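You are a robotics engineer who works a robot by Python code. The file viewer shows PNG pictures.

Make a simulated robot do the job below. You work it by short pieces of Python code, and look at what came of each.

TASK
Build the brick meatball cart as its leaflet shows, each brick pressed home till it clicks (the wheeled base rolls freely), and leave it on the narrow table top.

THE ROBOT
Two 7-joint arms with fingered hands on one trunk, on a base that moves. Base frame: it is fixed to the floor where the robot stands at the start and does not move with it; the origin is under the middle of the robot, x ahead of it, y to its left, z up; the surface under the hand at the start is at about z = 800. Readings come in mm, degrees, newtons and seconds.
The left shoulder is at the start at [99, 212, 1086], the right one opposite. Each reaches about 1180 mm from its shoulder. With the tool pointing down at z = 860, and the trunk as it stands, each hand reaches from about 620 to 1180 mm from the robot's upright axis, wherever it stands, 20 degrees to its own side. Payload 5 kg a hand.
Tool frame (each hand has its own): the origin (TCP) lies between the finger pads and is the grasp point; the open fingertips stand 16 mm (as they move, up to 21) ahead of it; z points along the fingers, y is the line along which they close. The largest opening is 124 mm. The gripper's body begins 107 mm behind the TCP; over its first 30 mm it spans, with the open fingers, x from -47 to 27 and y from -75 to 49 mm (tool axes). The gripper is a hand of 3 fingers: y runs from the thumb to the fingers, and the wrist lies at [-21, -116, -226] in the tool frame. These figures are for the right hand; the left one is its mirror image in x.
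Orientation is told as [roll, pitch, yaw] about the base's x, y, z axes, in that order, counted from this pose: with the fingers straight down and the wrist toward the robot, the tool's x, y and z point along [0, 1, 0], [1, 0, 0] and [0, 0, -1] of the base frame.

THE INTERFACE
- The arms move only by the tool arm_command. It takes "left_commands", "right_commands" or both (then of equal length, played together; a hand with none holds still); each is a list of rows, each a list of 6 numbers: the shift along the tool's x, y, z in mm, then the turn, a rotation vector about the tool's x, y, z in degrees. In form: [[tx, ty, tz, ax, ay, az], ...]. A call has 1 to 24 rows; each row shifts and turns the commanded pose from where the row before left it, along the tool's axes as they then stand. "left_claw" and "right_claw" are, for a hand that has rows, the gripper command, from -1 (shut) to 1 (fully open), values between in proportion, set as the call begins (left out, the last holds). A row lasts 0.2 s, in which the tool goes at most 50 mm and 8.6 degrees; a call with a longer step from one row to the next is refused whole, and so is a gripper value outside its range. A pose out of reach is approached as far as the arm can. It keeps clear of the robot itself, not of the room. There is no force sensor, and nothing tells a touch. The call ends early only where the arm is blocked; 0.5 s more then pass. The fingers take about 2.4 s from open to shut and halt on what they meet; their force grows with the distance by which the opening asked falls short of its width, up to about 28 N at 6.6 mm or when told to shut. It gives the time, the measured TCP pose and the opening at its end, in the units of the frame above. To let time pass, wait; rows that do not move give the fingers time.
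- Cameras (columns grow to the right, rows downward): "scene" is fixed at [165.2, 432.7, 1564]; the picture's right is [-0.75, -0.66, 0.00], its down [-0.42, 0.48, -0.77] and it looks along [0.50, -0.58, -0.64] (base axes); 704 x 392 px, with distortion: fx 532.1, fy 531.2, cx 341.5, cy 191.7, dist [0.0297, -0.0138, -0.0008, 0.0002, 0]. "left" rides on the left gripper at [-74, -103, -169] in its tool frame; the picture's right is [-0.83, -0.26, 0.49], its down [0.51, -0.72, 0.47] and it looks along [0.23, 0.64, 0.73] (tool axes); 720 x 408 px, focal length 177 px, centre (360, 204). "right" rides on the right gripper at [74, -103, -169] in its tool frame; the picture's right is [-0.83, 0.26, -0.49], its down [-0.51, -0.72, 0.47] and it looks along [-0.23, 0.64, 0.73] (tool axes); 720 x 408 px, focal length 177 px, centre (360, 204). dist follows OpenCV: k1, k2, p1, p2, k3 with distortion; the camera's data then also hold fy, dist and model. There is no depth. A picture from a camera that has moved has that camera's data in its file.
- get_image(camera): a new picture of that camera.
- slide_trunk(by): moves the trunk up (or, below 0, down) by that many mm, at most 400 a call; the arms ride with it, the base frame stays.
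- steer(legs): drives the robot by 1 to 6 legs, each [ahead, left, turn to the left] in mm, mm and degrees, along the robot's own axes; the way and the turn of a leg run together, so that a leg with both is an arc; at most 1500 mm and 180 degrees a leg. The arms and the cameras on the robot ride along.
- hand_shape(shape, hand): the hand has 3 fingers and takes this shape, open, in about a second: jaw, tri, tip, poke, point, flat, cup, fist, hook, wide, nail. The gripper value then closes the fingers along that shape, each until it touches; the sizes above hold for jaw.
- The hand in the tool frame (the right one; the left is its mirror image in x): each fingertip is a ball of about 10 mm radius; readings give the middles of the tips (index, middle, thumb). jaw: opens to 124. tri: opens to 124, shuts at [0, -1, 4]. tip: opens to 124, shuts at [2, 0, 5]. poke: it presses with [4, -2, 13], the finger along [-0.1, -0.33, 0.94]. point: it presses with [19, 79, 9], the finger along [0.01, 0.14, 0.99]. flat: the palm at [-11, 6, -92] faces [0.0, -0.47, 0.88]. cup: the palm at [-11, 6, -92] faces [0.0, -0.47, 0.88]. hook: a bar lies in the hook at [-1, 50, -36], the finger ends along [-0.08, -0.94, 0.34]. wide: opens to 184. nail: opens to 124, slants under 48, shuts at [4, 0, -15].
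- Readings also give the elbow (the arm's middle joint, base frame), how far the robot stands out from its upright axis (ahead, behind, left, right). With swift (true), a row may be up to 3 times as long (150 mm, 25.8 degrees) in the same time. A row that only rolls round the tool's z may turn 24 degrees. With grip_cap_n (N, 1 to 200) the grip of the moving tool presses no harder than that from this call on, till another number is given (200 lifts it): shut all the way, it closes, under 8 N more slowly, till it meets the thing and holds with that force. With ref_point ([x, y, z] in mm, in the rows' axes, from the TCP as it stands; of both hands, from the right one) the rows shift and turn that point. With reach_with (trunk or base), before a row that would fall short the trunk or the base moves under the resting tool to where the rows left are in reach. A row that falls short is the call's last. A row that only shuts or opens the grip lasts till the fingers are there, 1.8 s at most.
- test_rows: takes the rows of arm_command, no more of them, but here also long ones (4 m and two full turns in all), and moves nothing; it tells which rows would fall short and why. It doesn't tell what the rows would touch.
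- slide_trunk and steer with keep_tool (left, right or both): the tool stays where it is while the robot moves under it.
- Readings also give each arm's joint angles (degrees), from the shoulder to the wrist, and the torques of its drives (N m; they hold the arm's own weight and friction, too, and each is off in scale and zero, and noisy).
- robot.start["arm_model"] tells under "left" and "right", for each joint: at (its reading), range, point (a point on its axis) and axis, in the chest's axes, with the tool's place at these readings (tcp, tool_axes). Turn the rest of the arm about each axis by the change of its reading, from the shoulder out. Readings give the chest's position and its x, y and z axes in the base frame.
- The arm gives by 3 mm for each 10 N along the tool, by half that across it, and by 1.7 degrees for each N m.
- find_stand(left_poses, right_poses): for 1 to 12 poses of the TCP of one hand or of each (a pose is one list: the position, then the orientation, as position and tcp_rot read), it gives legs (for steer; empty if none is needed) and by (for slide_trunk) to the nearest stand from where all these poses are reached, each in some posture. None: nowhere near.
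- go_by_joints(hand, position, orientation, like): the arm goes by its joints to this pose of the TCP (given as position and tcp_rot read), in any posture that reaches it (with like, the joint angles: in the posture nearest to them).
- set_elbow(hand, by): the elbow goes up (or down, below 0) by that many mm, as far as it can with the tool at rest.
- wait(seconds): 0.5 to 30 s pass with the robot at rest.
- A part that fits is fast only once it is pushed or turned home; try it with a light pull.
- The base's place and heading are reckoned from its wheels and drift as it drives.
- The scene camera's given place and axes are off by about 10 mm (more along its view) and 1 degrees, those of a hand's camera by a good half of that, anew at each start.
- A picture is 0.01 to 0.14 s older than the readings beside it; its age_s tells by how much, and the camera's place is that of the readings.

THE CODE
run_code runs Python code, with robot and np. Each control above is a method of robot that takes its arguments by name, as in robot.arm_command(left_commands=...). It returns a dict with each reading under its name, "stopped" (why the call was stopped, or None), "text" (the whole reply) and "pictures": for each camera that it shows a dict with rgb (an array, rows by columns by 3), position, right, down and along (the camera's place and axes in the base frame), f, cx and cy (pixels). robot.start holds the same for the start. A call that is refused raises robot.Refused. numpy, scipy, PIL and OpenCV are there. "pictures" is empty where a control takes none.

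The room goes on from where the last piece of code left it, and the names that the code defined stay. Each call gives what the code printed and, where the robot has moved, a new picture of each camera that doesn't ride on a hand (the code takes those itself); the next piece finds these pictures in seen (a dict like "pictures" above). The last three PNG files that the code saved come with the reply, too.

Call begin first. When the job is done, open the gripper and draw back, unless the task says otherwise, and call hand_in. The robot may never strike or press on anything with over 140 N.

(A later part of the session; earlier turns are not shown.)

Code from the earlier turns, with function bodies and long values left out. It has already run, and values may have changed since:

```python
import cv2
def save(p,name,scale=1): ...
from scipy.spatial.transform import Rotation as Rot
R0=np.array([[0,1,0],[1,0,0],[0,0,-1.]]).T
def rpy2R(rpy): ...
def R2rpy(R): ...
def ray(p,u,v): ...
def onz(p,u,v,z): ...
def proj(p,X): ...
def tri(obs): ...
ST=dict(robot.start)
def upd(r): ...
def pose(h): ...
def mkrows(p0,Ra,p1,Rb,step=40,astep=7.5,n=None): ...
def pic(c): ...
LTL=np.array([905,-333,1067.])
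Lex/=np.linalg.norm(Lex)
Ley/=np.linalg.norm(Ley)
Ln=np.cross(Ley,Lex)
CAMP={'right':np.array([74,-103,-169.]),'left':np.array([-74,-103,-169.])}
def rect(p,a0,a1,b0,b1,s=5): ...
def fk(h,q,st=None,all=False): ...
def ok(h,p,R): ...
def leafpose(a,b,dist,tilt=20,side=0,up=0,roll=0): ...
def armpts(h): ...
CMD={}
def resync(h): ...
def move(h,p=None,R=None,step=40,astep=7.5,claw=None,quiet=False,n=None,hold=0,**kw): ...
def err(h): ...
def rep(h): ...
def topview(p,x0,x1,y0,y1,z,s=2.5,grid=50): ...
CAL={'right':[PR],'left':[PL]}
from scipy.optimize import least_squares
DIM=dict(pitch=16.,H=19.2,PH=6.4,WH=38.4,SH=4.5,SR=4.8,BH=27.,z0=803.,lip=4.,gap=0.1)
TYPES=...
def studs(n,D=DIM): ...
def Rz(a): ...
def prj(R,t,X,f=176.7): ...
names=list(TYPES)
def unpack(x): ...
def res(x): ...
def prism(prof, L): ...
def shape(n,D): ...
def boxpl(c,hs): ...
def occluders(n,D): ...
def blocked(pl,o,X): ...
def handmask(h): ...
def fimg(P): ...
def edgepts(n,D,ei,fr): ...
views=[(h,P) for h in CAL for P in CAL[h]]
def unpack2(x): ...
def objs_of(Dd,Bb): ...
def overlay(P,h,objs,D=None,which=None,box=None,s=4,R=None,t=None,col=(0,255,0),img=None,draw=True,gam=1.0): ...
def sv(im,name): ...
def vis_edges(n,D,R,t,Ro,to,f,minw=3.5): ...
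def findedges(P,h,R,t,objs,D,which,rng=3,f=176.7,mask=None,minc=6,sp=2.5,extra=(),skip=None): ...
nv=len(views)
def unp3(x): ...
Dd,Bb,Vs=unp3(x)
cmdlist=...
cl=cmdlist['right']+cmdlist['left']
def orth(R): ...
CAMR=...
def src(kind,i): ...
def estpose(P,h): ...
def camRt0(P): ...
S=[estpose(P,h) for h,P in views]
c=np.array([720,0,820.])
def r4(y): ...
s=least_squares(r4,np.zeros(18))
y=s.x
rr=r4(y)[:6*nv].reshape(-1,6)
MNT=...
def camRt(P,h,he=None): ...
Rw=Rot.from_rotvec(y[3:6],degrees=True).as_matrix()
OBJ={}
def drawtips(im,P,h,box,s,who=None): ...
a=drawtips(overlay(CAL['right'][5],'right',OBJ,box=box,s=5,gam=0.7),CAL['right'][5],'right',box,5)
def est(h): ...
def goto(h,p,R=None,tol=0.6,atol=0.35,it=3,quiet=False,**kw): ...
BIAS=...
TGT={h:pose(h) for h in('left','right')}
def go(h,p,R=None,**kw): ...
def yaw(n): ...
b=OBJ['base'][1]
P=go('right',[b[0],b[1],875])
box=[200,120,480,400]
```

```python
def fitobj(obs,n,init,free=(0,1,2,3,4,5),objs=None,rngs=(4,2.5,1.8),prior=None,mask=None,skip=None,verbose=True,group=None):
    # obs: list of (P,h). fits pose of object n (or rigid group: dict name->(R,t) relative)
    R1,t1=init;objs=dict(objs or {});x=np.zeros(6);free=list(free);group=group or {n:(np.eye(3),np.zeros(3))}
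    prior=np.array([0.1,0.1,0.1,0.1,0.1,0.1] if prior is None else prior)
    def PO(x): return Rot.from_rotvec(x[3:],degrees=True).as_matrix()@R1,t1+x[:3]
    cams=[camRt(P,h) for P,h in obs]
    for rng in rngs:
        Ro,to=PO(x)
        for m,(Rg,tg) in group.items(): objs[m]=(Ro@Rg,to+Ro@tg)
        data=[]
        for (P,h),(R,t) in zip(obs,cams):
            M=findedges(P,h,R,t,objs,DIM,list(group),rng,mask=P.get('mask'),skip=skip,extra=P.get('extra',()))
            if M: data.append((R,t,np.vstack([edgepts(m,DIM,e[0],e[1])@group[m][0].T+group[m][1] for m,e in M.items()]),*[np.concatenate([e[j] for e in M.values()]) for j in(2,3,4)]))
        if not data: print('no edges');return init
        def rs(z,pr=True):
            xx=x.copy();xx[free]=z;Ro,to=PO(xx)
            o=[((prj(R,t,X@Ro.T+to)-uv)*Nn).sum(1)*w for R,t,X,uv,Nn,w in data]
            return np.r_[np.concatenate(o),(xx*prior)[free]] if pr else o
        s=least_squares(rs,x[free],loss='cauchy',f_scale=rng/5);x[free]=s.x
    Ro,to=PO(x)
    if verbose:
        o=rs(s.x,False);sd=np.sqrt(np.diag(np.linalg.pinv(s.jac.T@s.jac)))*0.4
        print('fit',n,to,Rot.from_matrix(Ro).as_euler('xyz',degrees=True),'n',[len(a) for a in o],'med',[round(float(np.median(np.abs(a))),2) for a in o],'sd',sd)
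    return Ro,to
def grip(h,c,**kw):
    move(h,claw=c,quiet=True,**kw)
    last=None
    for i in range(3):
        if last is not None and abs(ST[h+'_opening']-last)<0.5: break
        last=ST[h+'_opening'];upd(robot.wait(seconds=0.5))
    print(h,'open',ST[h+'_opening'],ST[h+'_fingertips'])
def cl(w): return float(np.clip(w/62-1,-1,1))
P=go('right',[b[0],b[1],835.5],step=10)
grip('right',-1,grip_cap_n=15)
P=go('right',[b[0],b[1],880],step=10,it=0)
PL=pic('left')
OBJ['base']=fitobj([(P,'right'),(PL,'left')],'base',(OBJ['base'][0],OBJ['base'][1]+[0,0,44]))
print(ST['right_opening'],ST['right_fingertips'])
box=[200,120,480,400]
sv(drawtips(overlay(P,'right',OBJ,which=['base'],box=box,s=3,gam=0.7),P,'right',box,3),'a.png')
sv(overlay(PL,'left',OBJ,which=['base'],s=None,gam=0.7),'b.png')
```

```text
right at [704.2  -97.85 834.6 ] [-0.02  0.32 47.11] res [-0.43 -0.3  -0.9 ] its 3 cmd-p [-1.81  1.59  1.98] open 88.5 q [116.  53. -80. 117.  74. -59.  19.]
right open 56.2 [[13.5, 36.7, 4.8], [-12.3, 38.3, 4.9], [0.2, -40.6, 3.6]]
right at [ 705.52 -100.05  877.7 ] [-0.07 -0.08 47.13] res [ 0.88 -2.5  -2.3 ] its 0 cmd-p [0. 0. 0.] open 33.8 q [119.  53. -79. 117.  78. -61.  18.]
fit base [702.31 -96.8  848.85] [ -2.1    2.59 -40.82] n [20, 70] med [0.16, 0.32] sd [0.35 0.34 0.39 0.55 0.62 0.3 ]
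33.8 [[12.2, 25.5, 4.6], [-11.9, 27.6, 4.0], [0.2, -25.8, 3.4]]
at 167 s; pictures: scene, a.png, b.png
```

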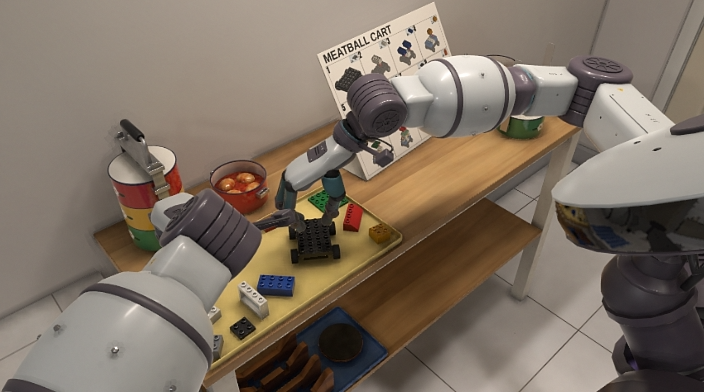

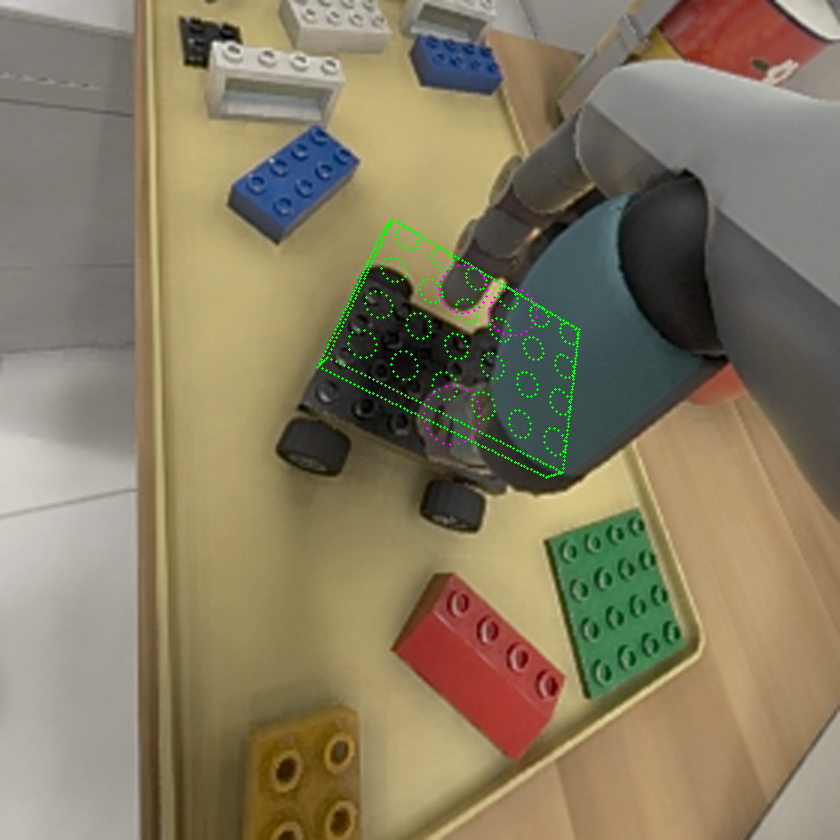

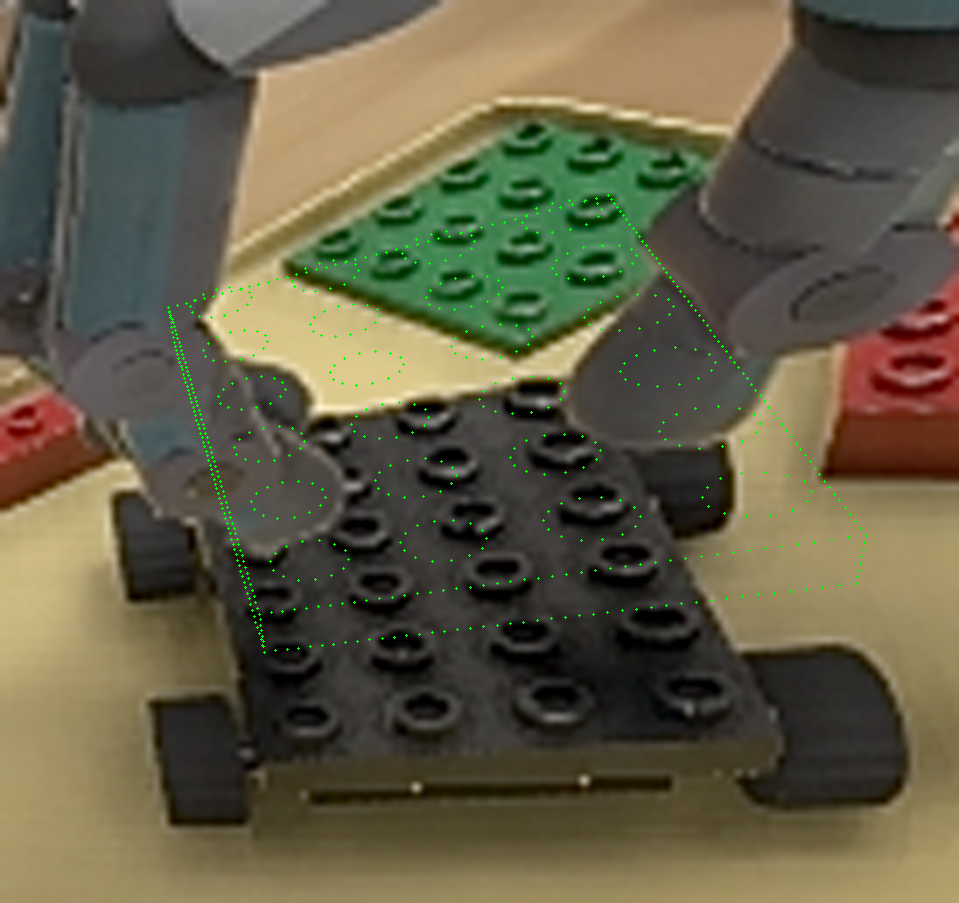

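```python
upd(robot.wait(seconds=0.5));print(ST['right_opening'],ST['right_fingertips'])
grip('right',cl(88))
P=pic('right');PL=pic('left')
OBJ['base']=fitobj([(P,'right'),(PL,'left')],'base',(Rz(-42.86),np.array([704.64,-97.55,803.08])),free=(0,1,2,5),rngs=(6,4,2.5,1.8))
b=OBJ['base'][1]
go('right',[b[0],b[1],860],[0,0,yaw('base')+90],it=1)
P=go('right',[b[0],b[1],835.5],step=10)
PL=pic('left')
box=[460,130,660,270]
a=drawtips(overlay(PL,'left',OBJ,which=['base'],box=box,s=6,gam=0.6),PL,'left',box,6,'right');sv(a,'a.png')
for w in(70,64,60):
    grip('right',cl(w))
PL=pic('left')
a=drawtips(overlay(PL,'left',OBJ,which=['base'],box=box,s=6,gam=0.6),PL,'left',box,6,'right');sv(a,'b.png')
```

```text
0.1 [[11.3, 5.8, 5.5], [-12.3, 6.1, 5.7], [0.0, -8.8, 3.9]]
right open 85.4 [[13.3, 53.7, 5.2], [-11.6, 52.8, 5.4], [-0.4, -55.6, 2.4]]
fit base [707.08 -99.85 801.23] [  0.     0.   -41.24] n [42, 95] med [0.28, 0.2] sd [0.13 0.19 0.3  0.2 ]
right at [ 706.87 -100.25  858.88] [-0.07 -0.14 48.62] res [-0.21 -0.41 -1.12] its 1 cmd-p [-0.89  0.8   2.3 ] open 85.4 q [118.  53. -80. 116.  78. -59.  16.]
right at [ 706.88 -100.29  835.32] [-0.03 -0.1  48.54] res [-0.2  -0.44 -0.18] its 3 cmd-p [-1.2   1.64  2.36] open 85.4 q [116.  53. -80. 116.  75. -58.  16.]
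right open 69.5 [[12.1, 45.3, 5.6], [-12.3, 45.3, 5.0], [0.0, -45.0, 2.9]]
right open 64.5 [[12.4, 41.4, 5.3], [-12.5, 42.1, 5.3], [-0.1, -42.8, 3.5]]
right open 60.2 [[11.8, 39.6, 5.0], [-12.7, 40.0, 4.5], [0.4, -40.4, 4.2]]
at 180 s; pictures: scene, a.png, b.png
```

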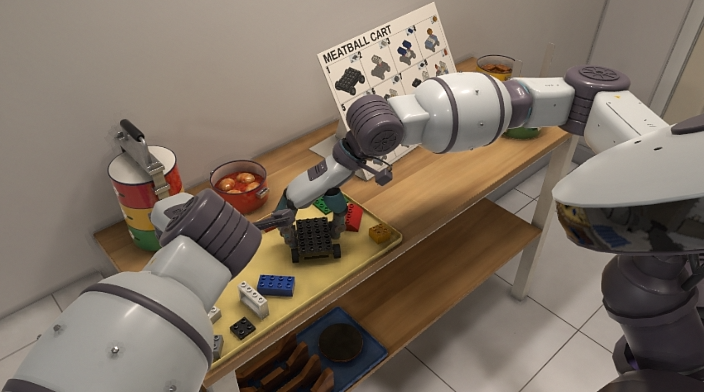

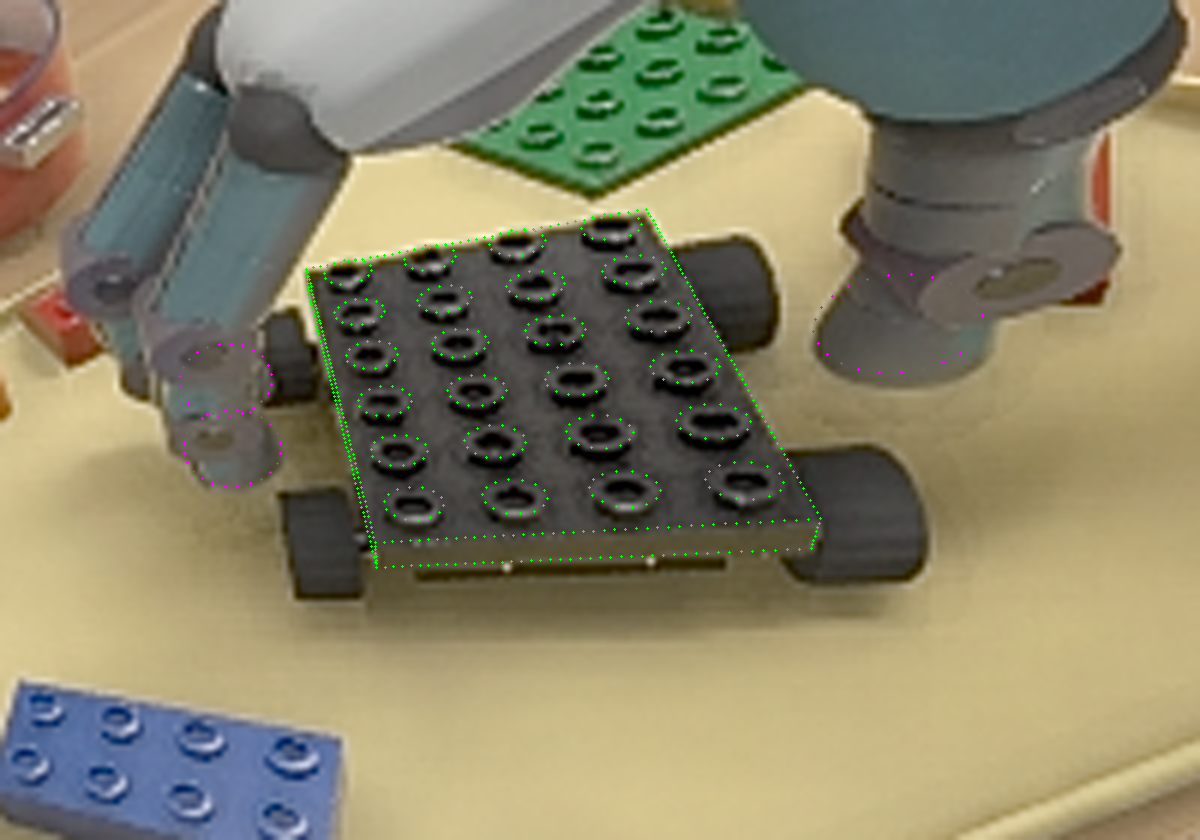

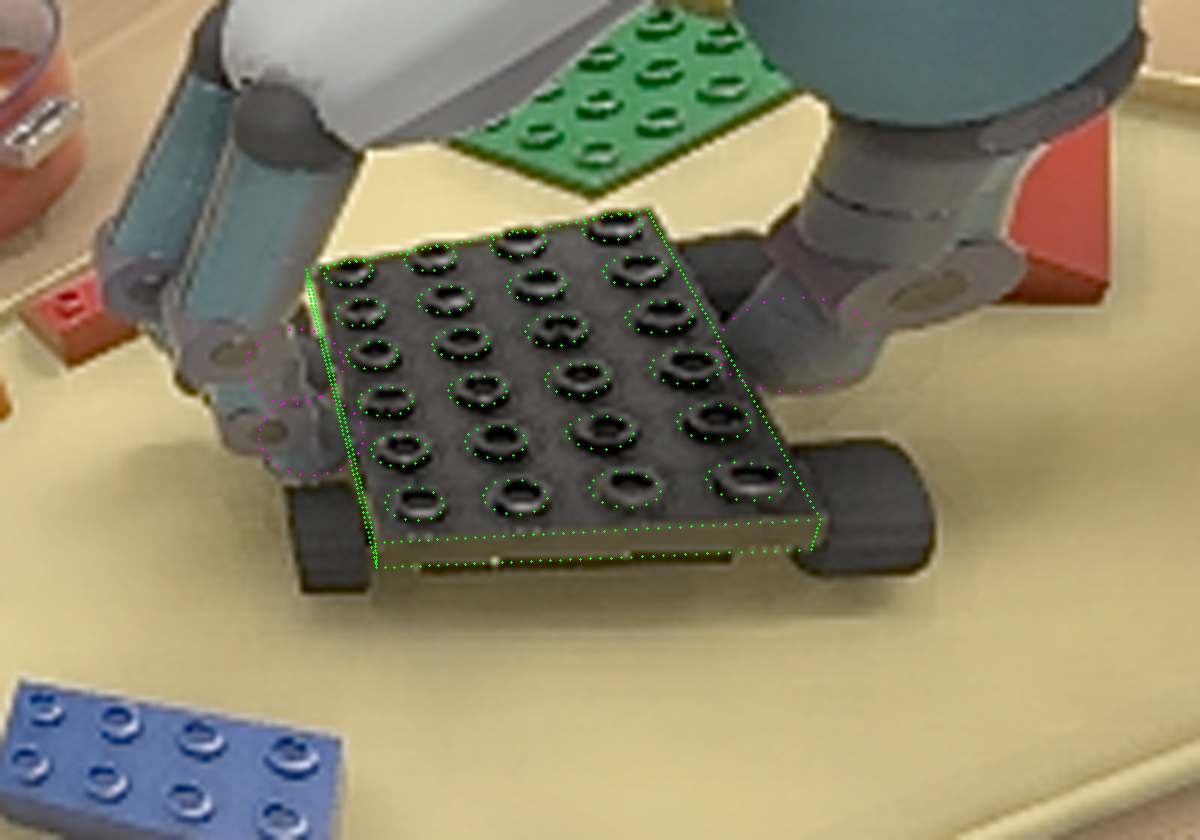

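```python
def spheres(h,p,R,op=None,elbow=None):
    op=ST[h+'_opening'] if op is None else op;y=op/2+10
    S=[(12,y,4,11),(-14,y,4,11),(12,y+12,-12,12),(-14,y+12,-12,12),(12,y+17,-35,13),(-14,y+17,-35,13),(0,(y+57)/2,-60,26),(-3,40,-90,30),
       (0,-y,3,11),(0,-y-10,-22,15),(0,-(y+55)/2,-55,18),(0,-42,-95,28),(-8,5,-120,38),(-12,-35,-145,42),(-18,-75,-175,50),(-21,-116,-226,62),(72,-103,-169,22),(38,-102,-180,16)]
    S=np.array(S,float)
    if h=='left': S[:,0]*=-1
    W=np.c_[p+S[:,:3]@R.T,S[:,3]]
    if elbow is not None:
        w=W[15,:3];d=np.array(elbow)-w;d/=np.linalg.norm(d)
        W=np.vstack([W]+[np.r_[w+d*l,r] for l,r in((70,55),(150,80),(210,84),(280,65),(360,60),(443,75))])
    return W
def envclear(W,low=True):
    x,y,z,r=W.T;out={}
    front=611+(y-242)*0.117-10
    dx=np.maximum(front-x,0);dy=np.maximum(y-245,0)
    out['table']=(np.sqrt(dx**2+dy**2+np.maximum(z-803,0)**2)-r).min()
    def cyl(cx,cy,cr,top): return (np.hypot(np.maximum(np.hypot(x-cx,y-cy)-cr,0),np.maximum(z-top,0))-r).min()
    out['tiffin']=cyl(985,68,80,1080);out['pot']=cyl(935,-105,72,872);out['gpot']=cyl(585,-760,80,1030)
    d=W[:,:3]-LTL;a,b_,n=d@Lex,d@Ley,d@Ln
    out['leaf']=(np.sqrt(np.maximum(np.maximum(-a,a-410),0)**2+np.maximum(np.maximum(-b_,b_-302),0)**2+np.maximum(n,0)**2)-r).min()
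    out['wall']=(1050+(y-178)*0.12-x-r).min()
    if low:
        m=1e3
        for n,(Ro,to) in OBJ.items():
            a,b_,hk=TYPES[n];q=(W[:,:3]-to)@Ro;hs=np.array([a*8,b_*8+(15 if n=='base' else 0),(DIM[hk]+3.5)/2]);q[:,2]-=hs[2]
            m=min(m,(np.linalg.norm(np.maximum(np.abs(q)-hs,0),axis=1)-r).min())
        out['bricks']=m
    return out
def pairclear(A,Bq): return (np.linalg.norm(A[:,None,:3]-Bq[None,:,:3],axis=2)-A[:,None,3]-Bq[None,:,3]).min()
def other(h): return 'left' if h=='right' else 'right'
def cur_spheres(h): return spheres(h,*pose(h),elbow=ST[h+'_elbow'])
def elbow_for(h,p,R,ez=None):
    # elbow on its circle, at the present elbow height if possible, outward side
    sh=fk(h,ST[h+'_joint angles'],all=True)[2][1];w=p+R@np.array([-21 if h=='right' else 21,-116,-226.])
    d=np.linalg.norm(w-sh);l1,l2=480.,443.
    if d>l1+l2-15 or d<300: return None
    a=(l1*l1-l2*l2+d*d)/(2*d);rr=np.sqrt(l1*l1-a*a);ax=(w-sh)/d;u=np.cross([0,0,1.],ax);u/=np.linalg.norm(u);v=np.cross(ax,u)
    if h=='right':u=-u
    th=np.radians(np.arange(-80,81,2.));E=sh+ax*a+rr*(np.outer(np.cos(th),u)+np.outer(np.sin(th),v))
    return E[np.argmin(np.abs(E[:,2]-(ST[h+'_elbow'][2] if ez is None else ez)))]
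def j6(h,p,R,e):
    w=p+R@np.array([-21 if h=='right' else 21,-116,-226.]);f=(w-e)/np.linalg.norm(w-e)
    return np.degrees(np.arccos(f@(R@np.array([0,0.602,0.798]))))
def viewpose(h,T,az,el,dist,u,v,roll):
    # camera sits at azimuth az / elevation el from T; T appears at pixel (u,v); roll about the line of sight
    d=-np.array([np.cos(np.radians(el))*np.cos(np.radians(az)),np.cos(np.radians(el))*np.sin(np.radians(az)),np.sin(np.radians(el))])
    c=np.array(T)-d*dist;dc=np.array([(u-359.5)/176.7,(v-203.5)/176.7,1]);dc/=np.linalg.norm(dc)
    def fr(z,up):
        x=np.cross(z,up);x/=np.linalg.norm(x);return np.c_[x,np.cross(z,x),z]
    Rc=fr(d,[0,0,1.])@Rz(roll)@fr(dc,[0,-1.,0]).T;R=Rc@MNT[h][0].T
    return c-R@MNT[h][1],R
def pathclear(h,p,R,oth=None,op=None,n=10,p0=None,R0_=None,low=True):
    a,Ra=pose(h) if p0 is None else (p0,R0_);R=rpy2R(R) if np.ndim(R)==1 else R
    rv=Rot.from_matrix(Ra.T@R).as_rotvec();oth=cur_spheres(other(h)) if oth is None else oth;res={}
    for s in np.linspace(0,1,n+1)[1:]:
        q=a+(np.array(p)-a)*s;Rq=Ra@Rot.from_rotvec(rv*s).as_matrix();W=spheres(h,q,Rq,op,elbow_for(h,q,Rq))
        c=envclear(W,low);c['arm']=pairclear(W,oth)
        for k,v in c.items(): res[k]=min(res.get(k,1e3),round(float(v)))
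    return res
def planview(h,T,azs,els,dists,oth=None,marg=22,amarg=35,top=5,op=None,pix=None,rolls=range(-90,91,15),j6max=105):
    oth=[cur_spheres(other(h))] if oth is None else oth;out=[]
    pix=pix or [(u if h=='left' else 720-u,v) for u in(520,580,620) for v in(100,200,300)]
    for az in azs:
      for el in els:
        for dist in dists:
          for u,v in pix:
            for roll in rolls:
                p,R=viewpose(h,T,az,el,dist,u,v,roll);e=elbow_for(h,p,R)
                if e is None or j6(h,p,R,e)>j6max: continue
                W=spheres(h,p,R,op,e)
                ca=min(pairclear(W,o) for o in oth)
                if ca<amarg: continue
                c=envclear(W)
                if min(c.values())<marg: continue
                cs=176.7/np.linalg.norm([u-360,v-204,176.7]);mag=176.7/dist/cs**1.5
                dang=np.degrees(Rot.from_matrix(pose(h)[1].T@R).magnitude())
                out.append((mag-dang/150,az,el,dist,u,v,roll,p,R,ca,min(c.values()),j6(h,p,R,e)))
    out.sort(key=lambda a:-a[0])
    for o in out[:top]: print(np.round(o[0],2),o[1:7],o[7],R2rpy(o[8]),'arm %.0f env %.0f j6 %.0f'%o[9:])
    return out
print(envclear(cur_spheres('left')),pairclear(cur_spheres('left'),cur_spheres('right')))
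T=b+[0,0,30]
V=planview('left',T,[138],[12,20],[170,200,240],op=60)
```

```text
{'table': np.float64(134.0384908476118), 'tiffin': np.float64(137.0006781281844), 'pot': np.float64(233.61167832899787), 'gpot': np.float64(769.1089202064287), 'leaf': np.float64(455.2607472965428), 'wall': np.float64(265.7456876626462), 'bricks': np.float64(111.54973319611744)} 170.75058590593488
2.33 (138, 20, 170, 620, 100, 45) [792.25  67.07 929.06] [ 45.65 -48.35 -39.9 ] arm 71 env 50 j6 79
2.31 (138, 12, 170, 620, 100, 45) [782.48  75.87 921.38] [ 45.12 -56.34 -39.48] arm 79 env 35 j6 84
2.27 (138, 20, 170, 620, 300, 30) [799.49  33.94 927.49] [-13.22 -69.81  -3.19] arm 67 env 28 j6 75
2.24 (138, 20, 170, 620, 100, 60) [786.33  37.85 970.68] [ 66.29 -46.33 -60.32] arm 55 env 71 j6 76
2.22 (138, 12, 170, 620, 100, 60) [772.14  50.62 964.7 ] [ 70.55 -53.86 -63.59] arm 67 env 50 j6 82
at 180 s; pictures: none, as the robot has not moved
```

```python
def sgo(h,p,R=None,marg=12,amarg=20,op=None,low=True,**kw):
    R=TGT[h][1] if R is None else (rpy2R(R) if np.ndim(R)==1 else R)
    c=pathclear(h,p,R,op=op,low=low)
    if min(v for k,v in c.items() if k!='arm')<marg or c['arm']<amarg: raise RuntimeError('clearance %s'%c)
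    return go(h,p,R,**kw)
PL=sgo('left',V[0][7],V[0][8],it=0)
upd(robot.wait(seconds=0.5));PL=pic('left');P=pic('right')
OBJ['base']=fitobj([(P,'right'),(PL,'left')],'base',OBJ['base'])
box=[480,0,720,220]
a=drawtips(overlay(PL,'left',OBJ,which=['base'],box=box,s=5,gam=0.6),PL,'left',box,5,'right');sv(a,'b.png')
save(PL,'a.png',2)
```

```text
left at [794.88  65.78 928.82] [ 45.11 -48.62 -39.55] res [ 2.62 -1.29 -0.25] its 0 cmd-p [0. 0. 0.] open 60.4 q [116.  44. -96. 127. -20. -80.  69.]
fit base [ 707.26 -100.07  802.15] [ -0.79  -0.26 -41.11] n [32, 81] med [0.24, 0.24] sd [0.14 0.13 0.1  0.2  0.18 0.1 ]
at 183 s; pictures: scene, b.png, a.png
```

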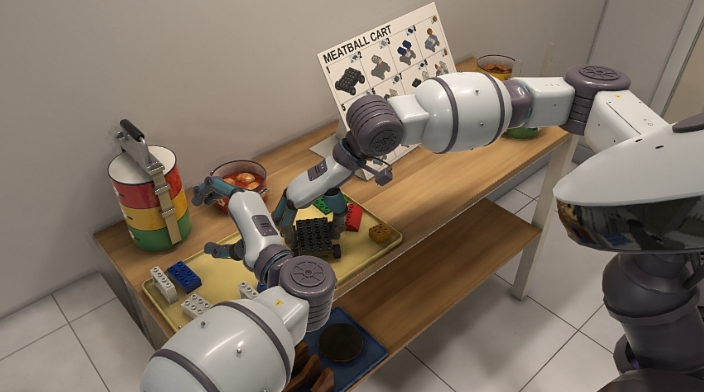

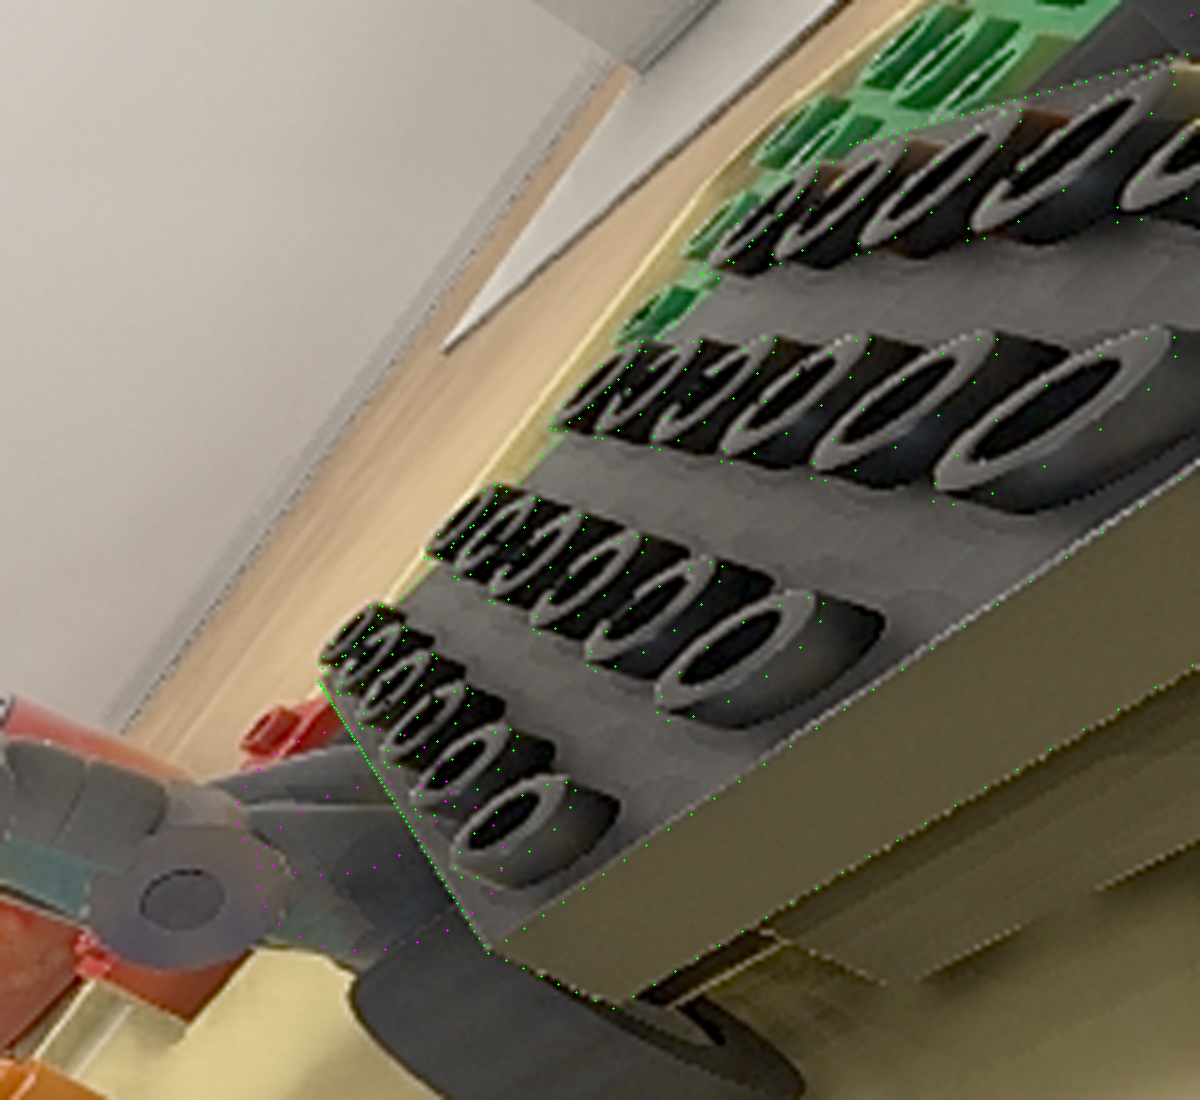

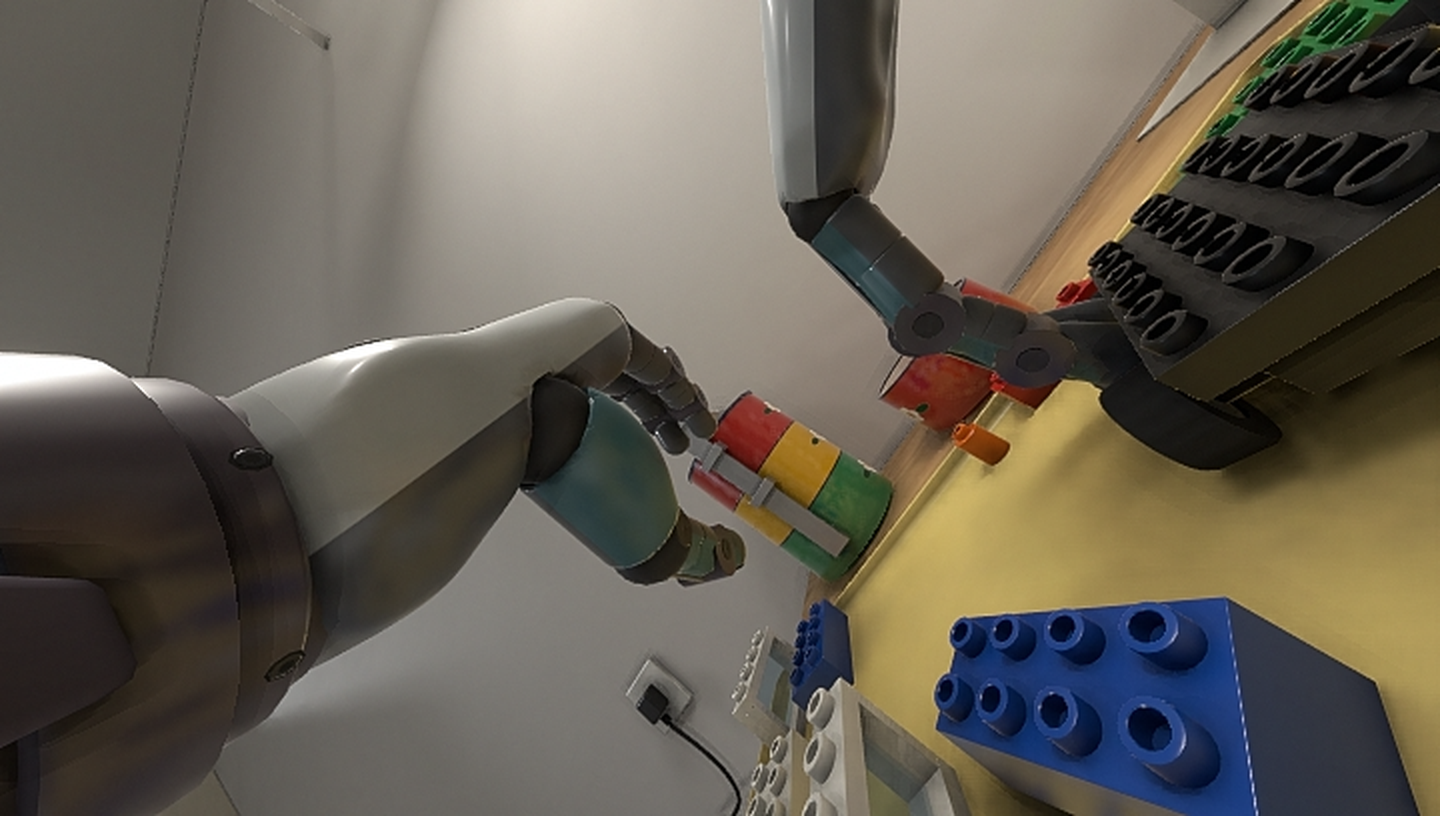

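```python
def modelpts(n,Ro,to,t,st=True,dens=1.5):
    D=DIM;o=Ro.T@(t-to);X=[]
    for a,b,n1,n2 in shape(n,D)[1]:
        v=o-(a+b)/2
        if max(n1@v,n2@v)>0: X+=list(a+(b-a)*np.linspace(0,1,int(np.linalg.norm(b-a)/dens)+2)[:,None])
    th=np.linspace(0,2*np.pi,14,endpoint=False)
    if st:
        for c in studs(n,D): X+=list(c+D['SR']*np.c_[np.cos(th),np.sin(th),0*th])
    if n=='orange':
        th=np.linspace(0,2*np.pi,28,endpoint=False)
        for z in(0,D['H']): X+=list(np.c_[7.8*np.cos(th),7.8*np.sin(th),0*th+z])
    return np.array(X)@Ro.T+to
def vview(P,h,T,w=160,hh=110,s=7,which=(),objs=None,tips=None,gam=0.65,st=True,pts=None,up=(0,0,1.)):
    objs=OBJ if objs is None else objs
    R,t=camRt(P,h);d=np.array(T,float)-t;dist=np.linalg.norm(d);z=d/dist
    up=np.array(up,float)
    if abs(z@up)>0.9: up=np.array([1.,0,0])
    x=np.cross(z,up);x/=np.linalg.norm(x);Rv=np.c_[x,np.cross(z,x),z];f=s*dist;W,H=int(w*s),int(hh*s)
    uu,vv=np.meshgrid(np.arange(W)-W/2,np.arange(H)-H/2);Y=np.stack([uu/f,vv/f,np.ones_like(uu)],-1)@Rv.T@R
    zz=np.maximum(Y[...,2],1e-3)
    im=cv2.remap(P['rgb'],(359.5+176.7*Y[...,0]/zz).astype(np.float32),(203.5+176.7*Y[...,1]/zz).astype(np.float32),cv2.INTER_CUBIC)
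    im=np.ascontiguousarray((255*(im/255.)**gam).astype(np.uint8))
    def dr(X,col,r=1):
        Y=(np.atleast_2d(X)-t)@Rv
        for a in Y[Y[:,2]>10]: cv2.circle(im,(int(round(W/2+f*a[0]/a[2])),int(round(H/2+f*a[1]/a[2]))),r,col,-1)
    for n in which:
        X=modelpts(n,*objs[n],t,st);g=np.ones(len(X),bool)
        for m,(Rm,tm) in objs.items(): g&=~blocked(shape(m,DIM)[0],Rm.T@(t-tm),(X-tm)@Rm)
        dr(X[g],(0,255,0))
    if tips:
        p,Rt=estpose(P,h) if tips==h else (np.array(P['st'][tips+'_position']),rpy2R(P['st'][tips+'_tcp_rot']))
        for ft in P['st'][tips+'_fingertips']:
            X=p+Rt@np.array(ft);th=np.linspace(0,2*np.pi,30,endpoint=False)
            dr(X+10*(np.outer(np.cos(th),Rv[:,0])+np.outer(np.sin(th),Rv[:,1])),(255,0,255));dr(X,(255,0,255),2)
    if pts is not None: dr(pts,(255,255,0),2)
    P['vv']=(Rv,t,f,W,H)
    return im
DIM['SH']=4.4
sv(vview(PL,'left',b+[0,0,35],170,130,7,['base'],tips='right'),'a.png')
sv(vview(PL,'left',OBJ['blueA'][1]+[0,0,15],100,70,10,['blueA']),'b.png')
```

```text
at 183 s; pictures: a.png, b.png
```

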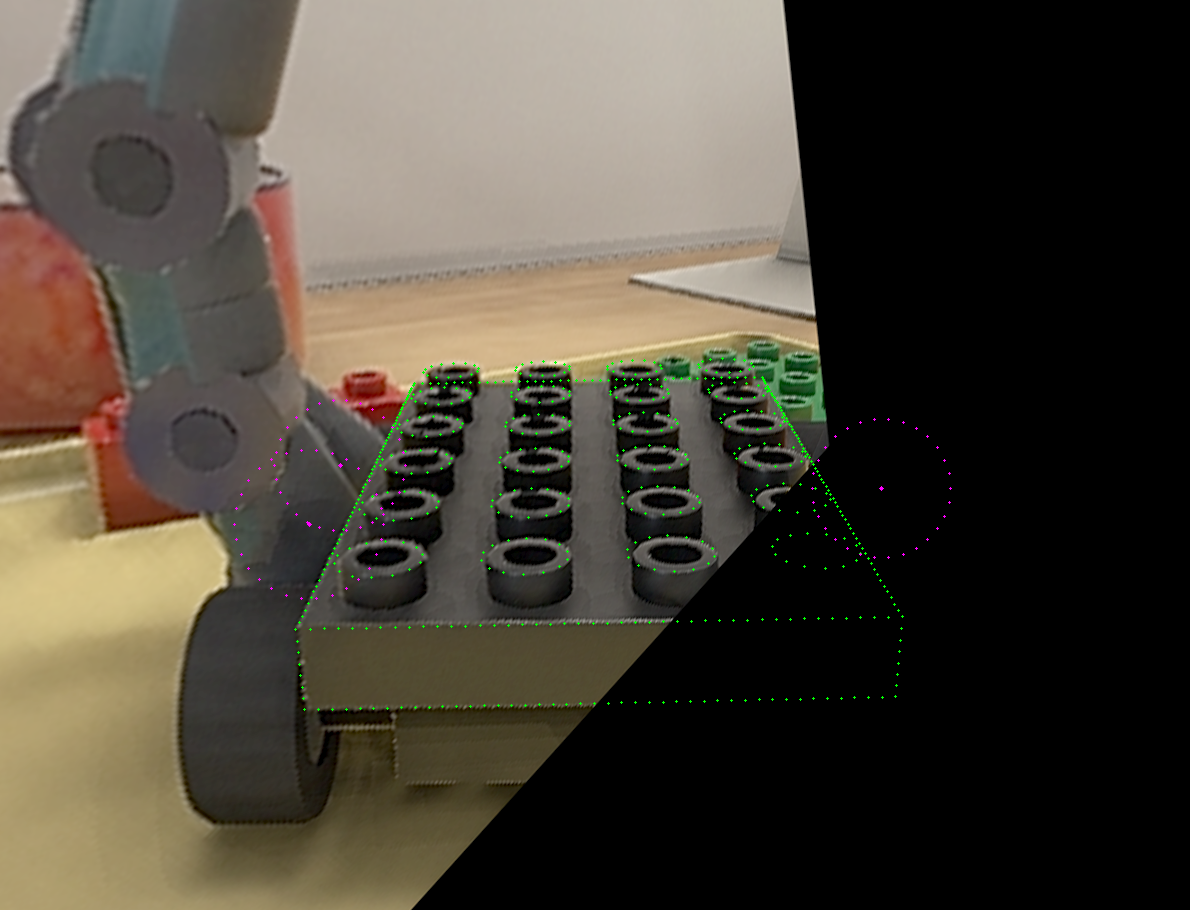

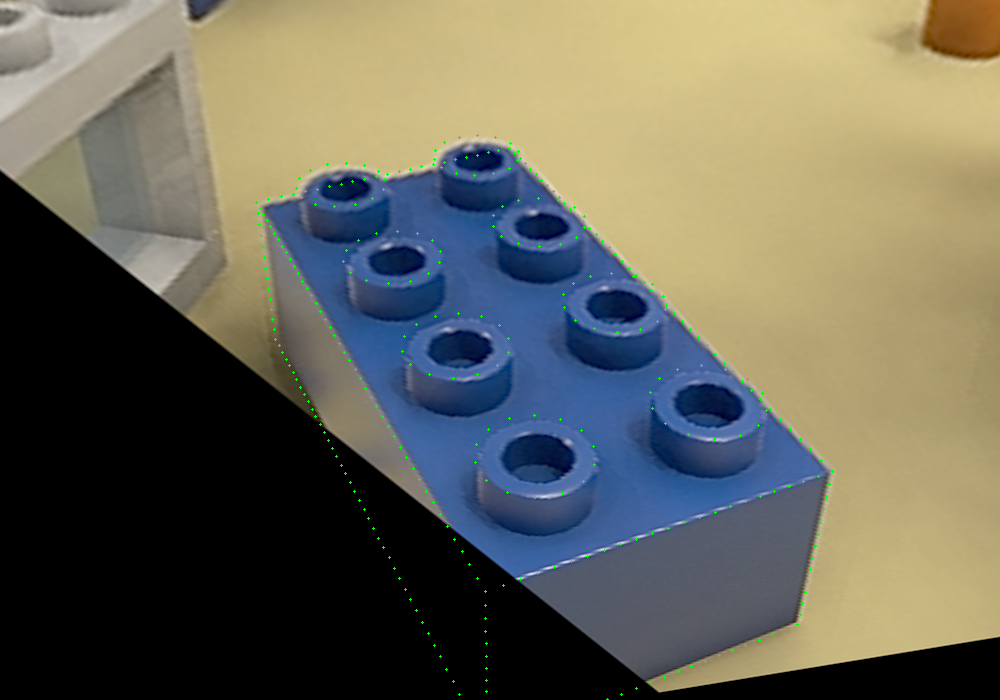

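```python
ims=[]
def snap(T,w=90,hh=100,s=5,h='left',**kw):
    P=pic(h);return vview(P,h,T,w,hh,s,**kw)
T=b+Rz(yaw('base'))@np.array([0,35,38.])
for w in(57,53):
    grip('right',cl(w),grip_cap_n=200);ims.append(snap(T,tips='right'))
move('right',CMD['right'][0]+[0,0,6],quiet=True);upd(robot.wait(seconds=0.5));print(ST['right_opening'],ST['right_fingertips']);ims.append(snap(T,tips='right'))
sv(np.hstack(ims),'a.png')
PL=pic('left');P=pic('right');print(estpose(P,'right')[0])
fitobj([(P,'right'),(PL,'left')],'base',(OBJ['base'][0],OBJ['base'][1]+[0,0,3]),rngs=(12,8,4,2));
```

```text
right open 58.6 [[11.9, 39.0, 5.0], [-12.6, 40.0, 4.7], [1.3, -40.3, 4.1]]
right open 56.7 [[11.9, 39.0, 5.0], [-12.6, 38.2, 4.5], [-0.3, -38.7, 3.9]]
56.7 [[11.9, 39.0, 5.0], [-12.6, 38.2, 4.5], [-0.3, -38.7, 3.9]]
[706.12 -99.24 842.13]
fit base [706.96 -99.09 808.83] [ -0.47   0.29 -41.56] n [31, 59] med [0.16, 0.23] sd [0.15 0.14 0.08 0.13 0.13 0.17]
at 188 s; pictures: scene, a.png
```

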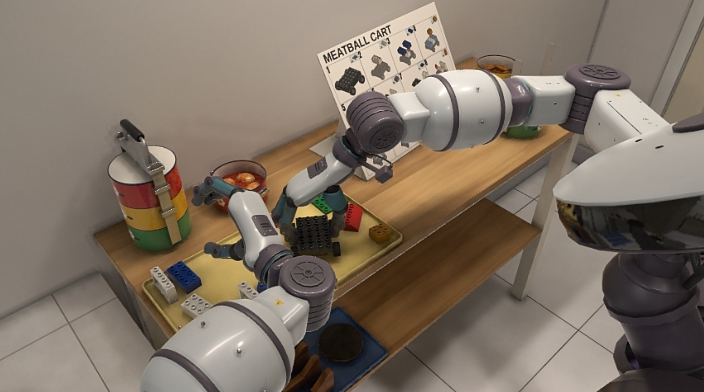

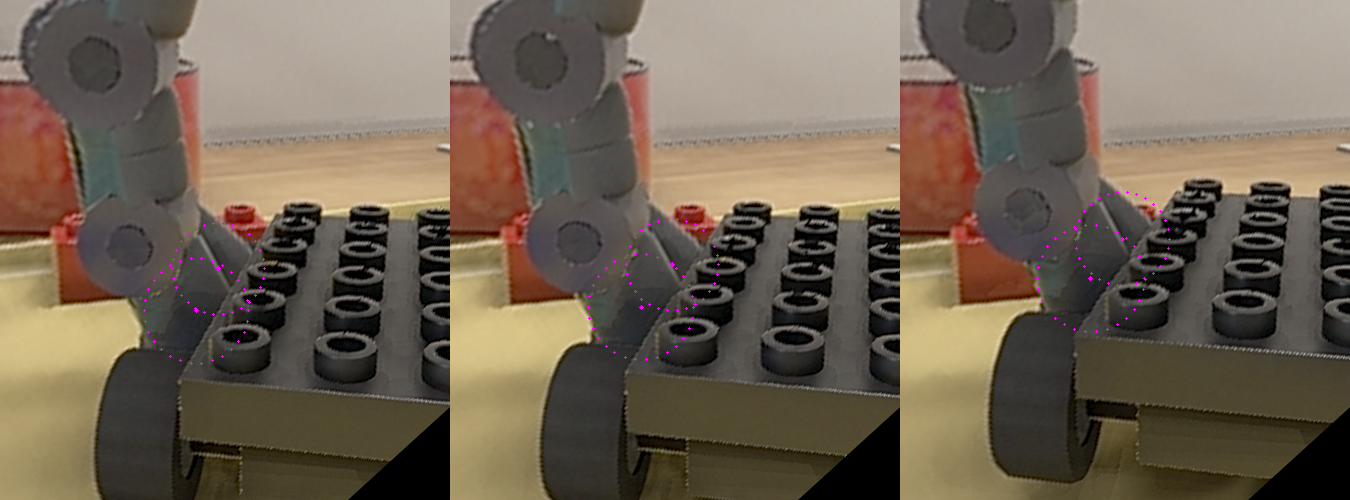

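```python
def inhand(h,n,P,Ro,to):
    p,R=estpose(P,h);return R.T@Ro,R.T@(to-p)
def showrel(rel): print('   in hand: t',rel[1],'rot',Rot.from_matrix(R0@rel[0]).as_euler('xyz',degrees=True))
cur=(OBJ['base'][0],OBJ['base'][1]+[0,0,6.7])
for i in range(3):
    if i<2: upd(robot.wait(seconds=2))
    else: move('right',CMD['right'][0]+[0,0,10],quiet=True);upd(robot.wait(seconds=1));cur=(cur[0],cur[1]+[0,0,10])
    PL=pic('left');P=pic('right')
    cur=fitobj([(P,'right'),(PL,'left')],'base',cur,rngs=(8,4,2));showrel(inhand('right','base',P,*cur));print(ST['right_opening'],ST['right_fingertips'])
OBJ['base']=cur
sv(vview(PL,'left',b+[0,0,45],170,130,7,['base'],tips='right'),'a.png')
```

```text
fit base [706.89 -99.22 808.76] [ -0.63   0.32 -41.64] n [30, 60] med [0.16, 0.23] sd [0.14 0.13 0.08 0.13 0.13 0.15]
   in hand: t [-0.53  0.44 33.35] rot [ -0.83   0.34 -90.23]
56.7 [[11.9, 39.0, 5.0], [-12.6, 38.2, 4.5], [-0.3, -38.7, 3.9]]
fit base [706.89 -99.27 808.75] [ -0.67   0.32 -41.69] n [30, 60] med [0.16, 0.23] sd [0.14 0.13 0.08 0.13 0.12 0.15]
   in hand: t [-0.55  0.35 33.36] rot [ -0.87   0.33 -90.28]
56.7 [[11.9, 39.0, 5.0], [-12.6, 38.2, 4.5], [-0.3, -38.7, 3.9]]
fit base [706.78 -98.48 818.24] [ -0.54   0.34 -40.63] n [28, 56] med [0.14, 0.22] sd [0.21 0.22 0.08 0.16 0.13 0.31]
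   in hand: t [-0.7   0.7  33.37] rot [ -0.73   0.37 -89.23]
56.5 [[11.9, 39.0, 5.0], [-12.4, 38.7, 5.1], [-0.3, -38.7, 3.9]]
at 194 s; pictures: scene, a.png
```

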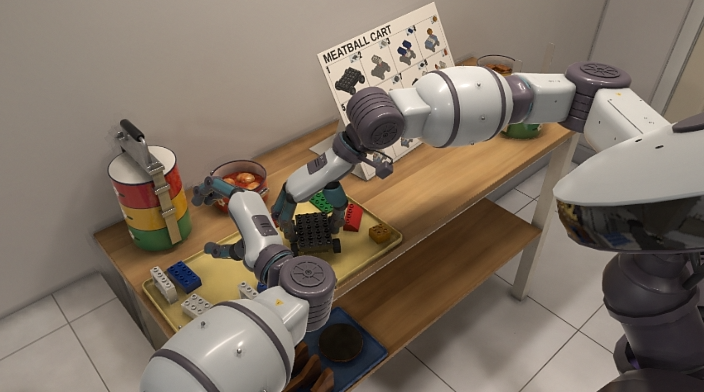

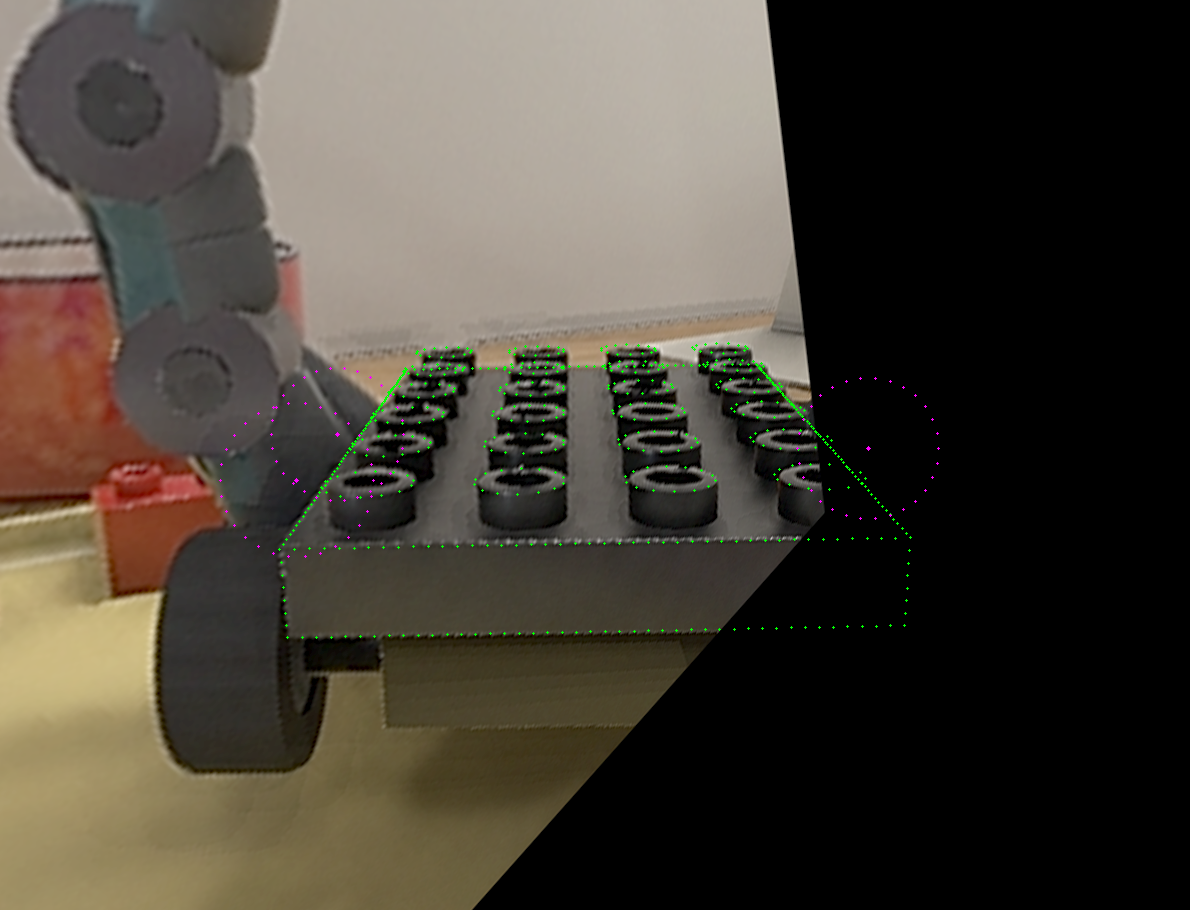

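```python
for ph in(-20,0,20,60,122):
    for z in(850,920):
        p=np.array([655,-360,z]);R=rpy2R([0,0,ph]);e=elbow_for('right',p,R);print(ph,z,e,j6('right',p,R,e).round(),{k:round(v) for k,v in envclear(spheres('right',p,R,85,e),False).items()})
go('right',[b[0],b[1],885],step=8,it=0)
print(ST['right_opening'])
go('right',[680,-230,885],[0,0,25],step=15,astep=3,it=0)
print(ST['right_opening'])
P=go('right',[655,-360,870],[0,0,0],step=15,astep=3,it=0)
save(P,'a.png',2)
```

```text
-20 850 [ 242.44 -667.09 1037.76] 81.0 {'table': 32, 'tiffin': 415, 'pot': 256, 'gpot': 162, 'leaf': 47, 'wall': 247}
-20 920 [ 255.3  -662.89 1038.05] 89.0 {'table': 102, 'tiffin': 415, 'pot': 265, 'gpot': 167, 'leaf': 81, 'wall': 247}
0 850 [ 210.6  -675.91 1038.19] 68.0 {'table': 32, 'tiffin': 398, 'pot': 237, 'gpot': 151, 'leaf': 47, 'wall': 246}
0 920 [ 223.39 -672.7  1038.52] 76.0 {'table': 102, 'tiffin': 398, 'pot': 248, 'gpot': 155, 'leaf': 81, 'wall': 246}
20 850 [ 196.24 -679.2  1039.15] 59.0 {'table': 32, 'tiffin': 383, 'pot': 226, 'gpot': 134, 'leaf': 48, 'wall': 249}
20 920 [ 208.47 -676.56 1039.71] 68.0 {'table': 102, 'tiffin': 383, 'pot': 238, 'gpot': 139, 'leaf': 82, 'wall': 249}
60 850 [ 222.54 -673.28 1042.2 ] 64.0 {'table': 32, 'tiffin': 377, 'pot': 224, 'gpot': 87, 'leaf': 67, 'wall': 277}
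60 920 [ 233.   -670.55 1044.29] 72.0 {'table': 102, 'tiffin': 377, 'pot': 236, 'gpot': 95, 'leaf': 101, 'wall': 277}
122 850 [ 331.99 -628.45 1036.3 ] 99.0 {'table': 32, 'tiffin': 413, 'pot': 274, 'gpot': 69, 'leaf': 71, 'wall': 179}
122 920 [ 341.39 -623.74 1042.38] 105.0 {'table': 102, 'tiffin': 413, 'pot': 279, 'gpot': 82, 'leaf': 105, 'wall': 179}
right at [707.69 -99.45 882.39] [-0.03 -0.13 48.67] res [ 0.61  0.4  -2.61] its 0 cmd-p [0. 0. 0.] open 56.5 q [120.  53. -79. 116.  80. -61.  16.]
56.5
right at [ 679.44 -232.25  883.74] [-0.09 -0.09 25.14] res [-0.56 -2.25 -1.26] its 0 cmd-p [0. 0. 0.] open 56.5 q [118.  68. -77. 124.  70. -64.  34.]
56.5
right at [ 654.84 -360.28  869.47] [ 0.11 -0.22  0.14] res [-0.16 -0.28 -0.53] its 0 cmd-p [0. 0. 0.] open 56.5 q [114.  81. -76. 128.  62. -68.  52.]
at 200 s; pictures: scene, a.png
```

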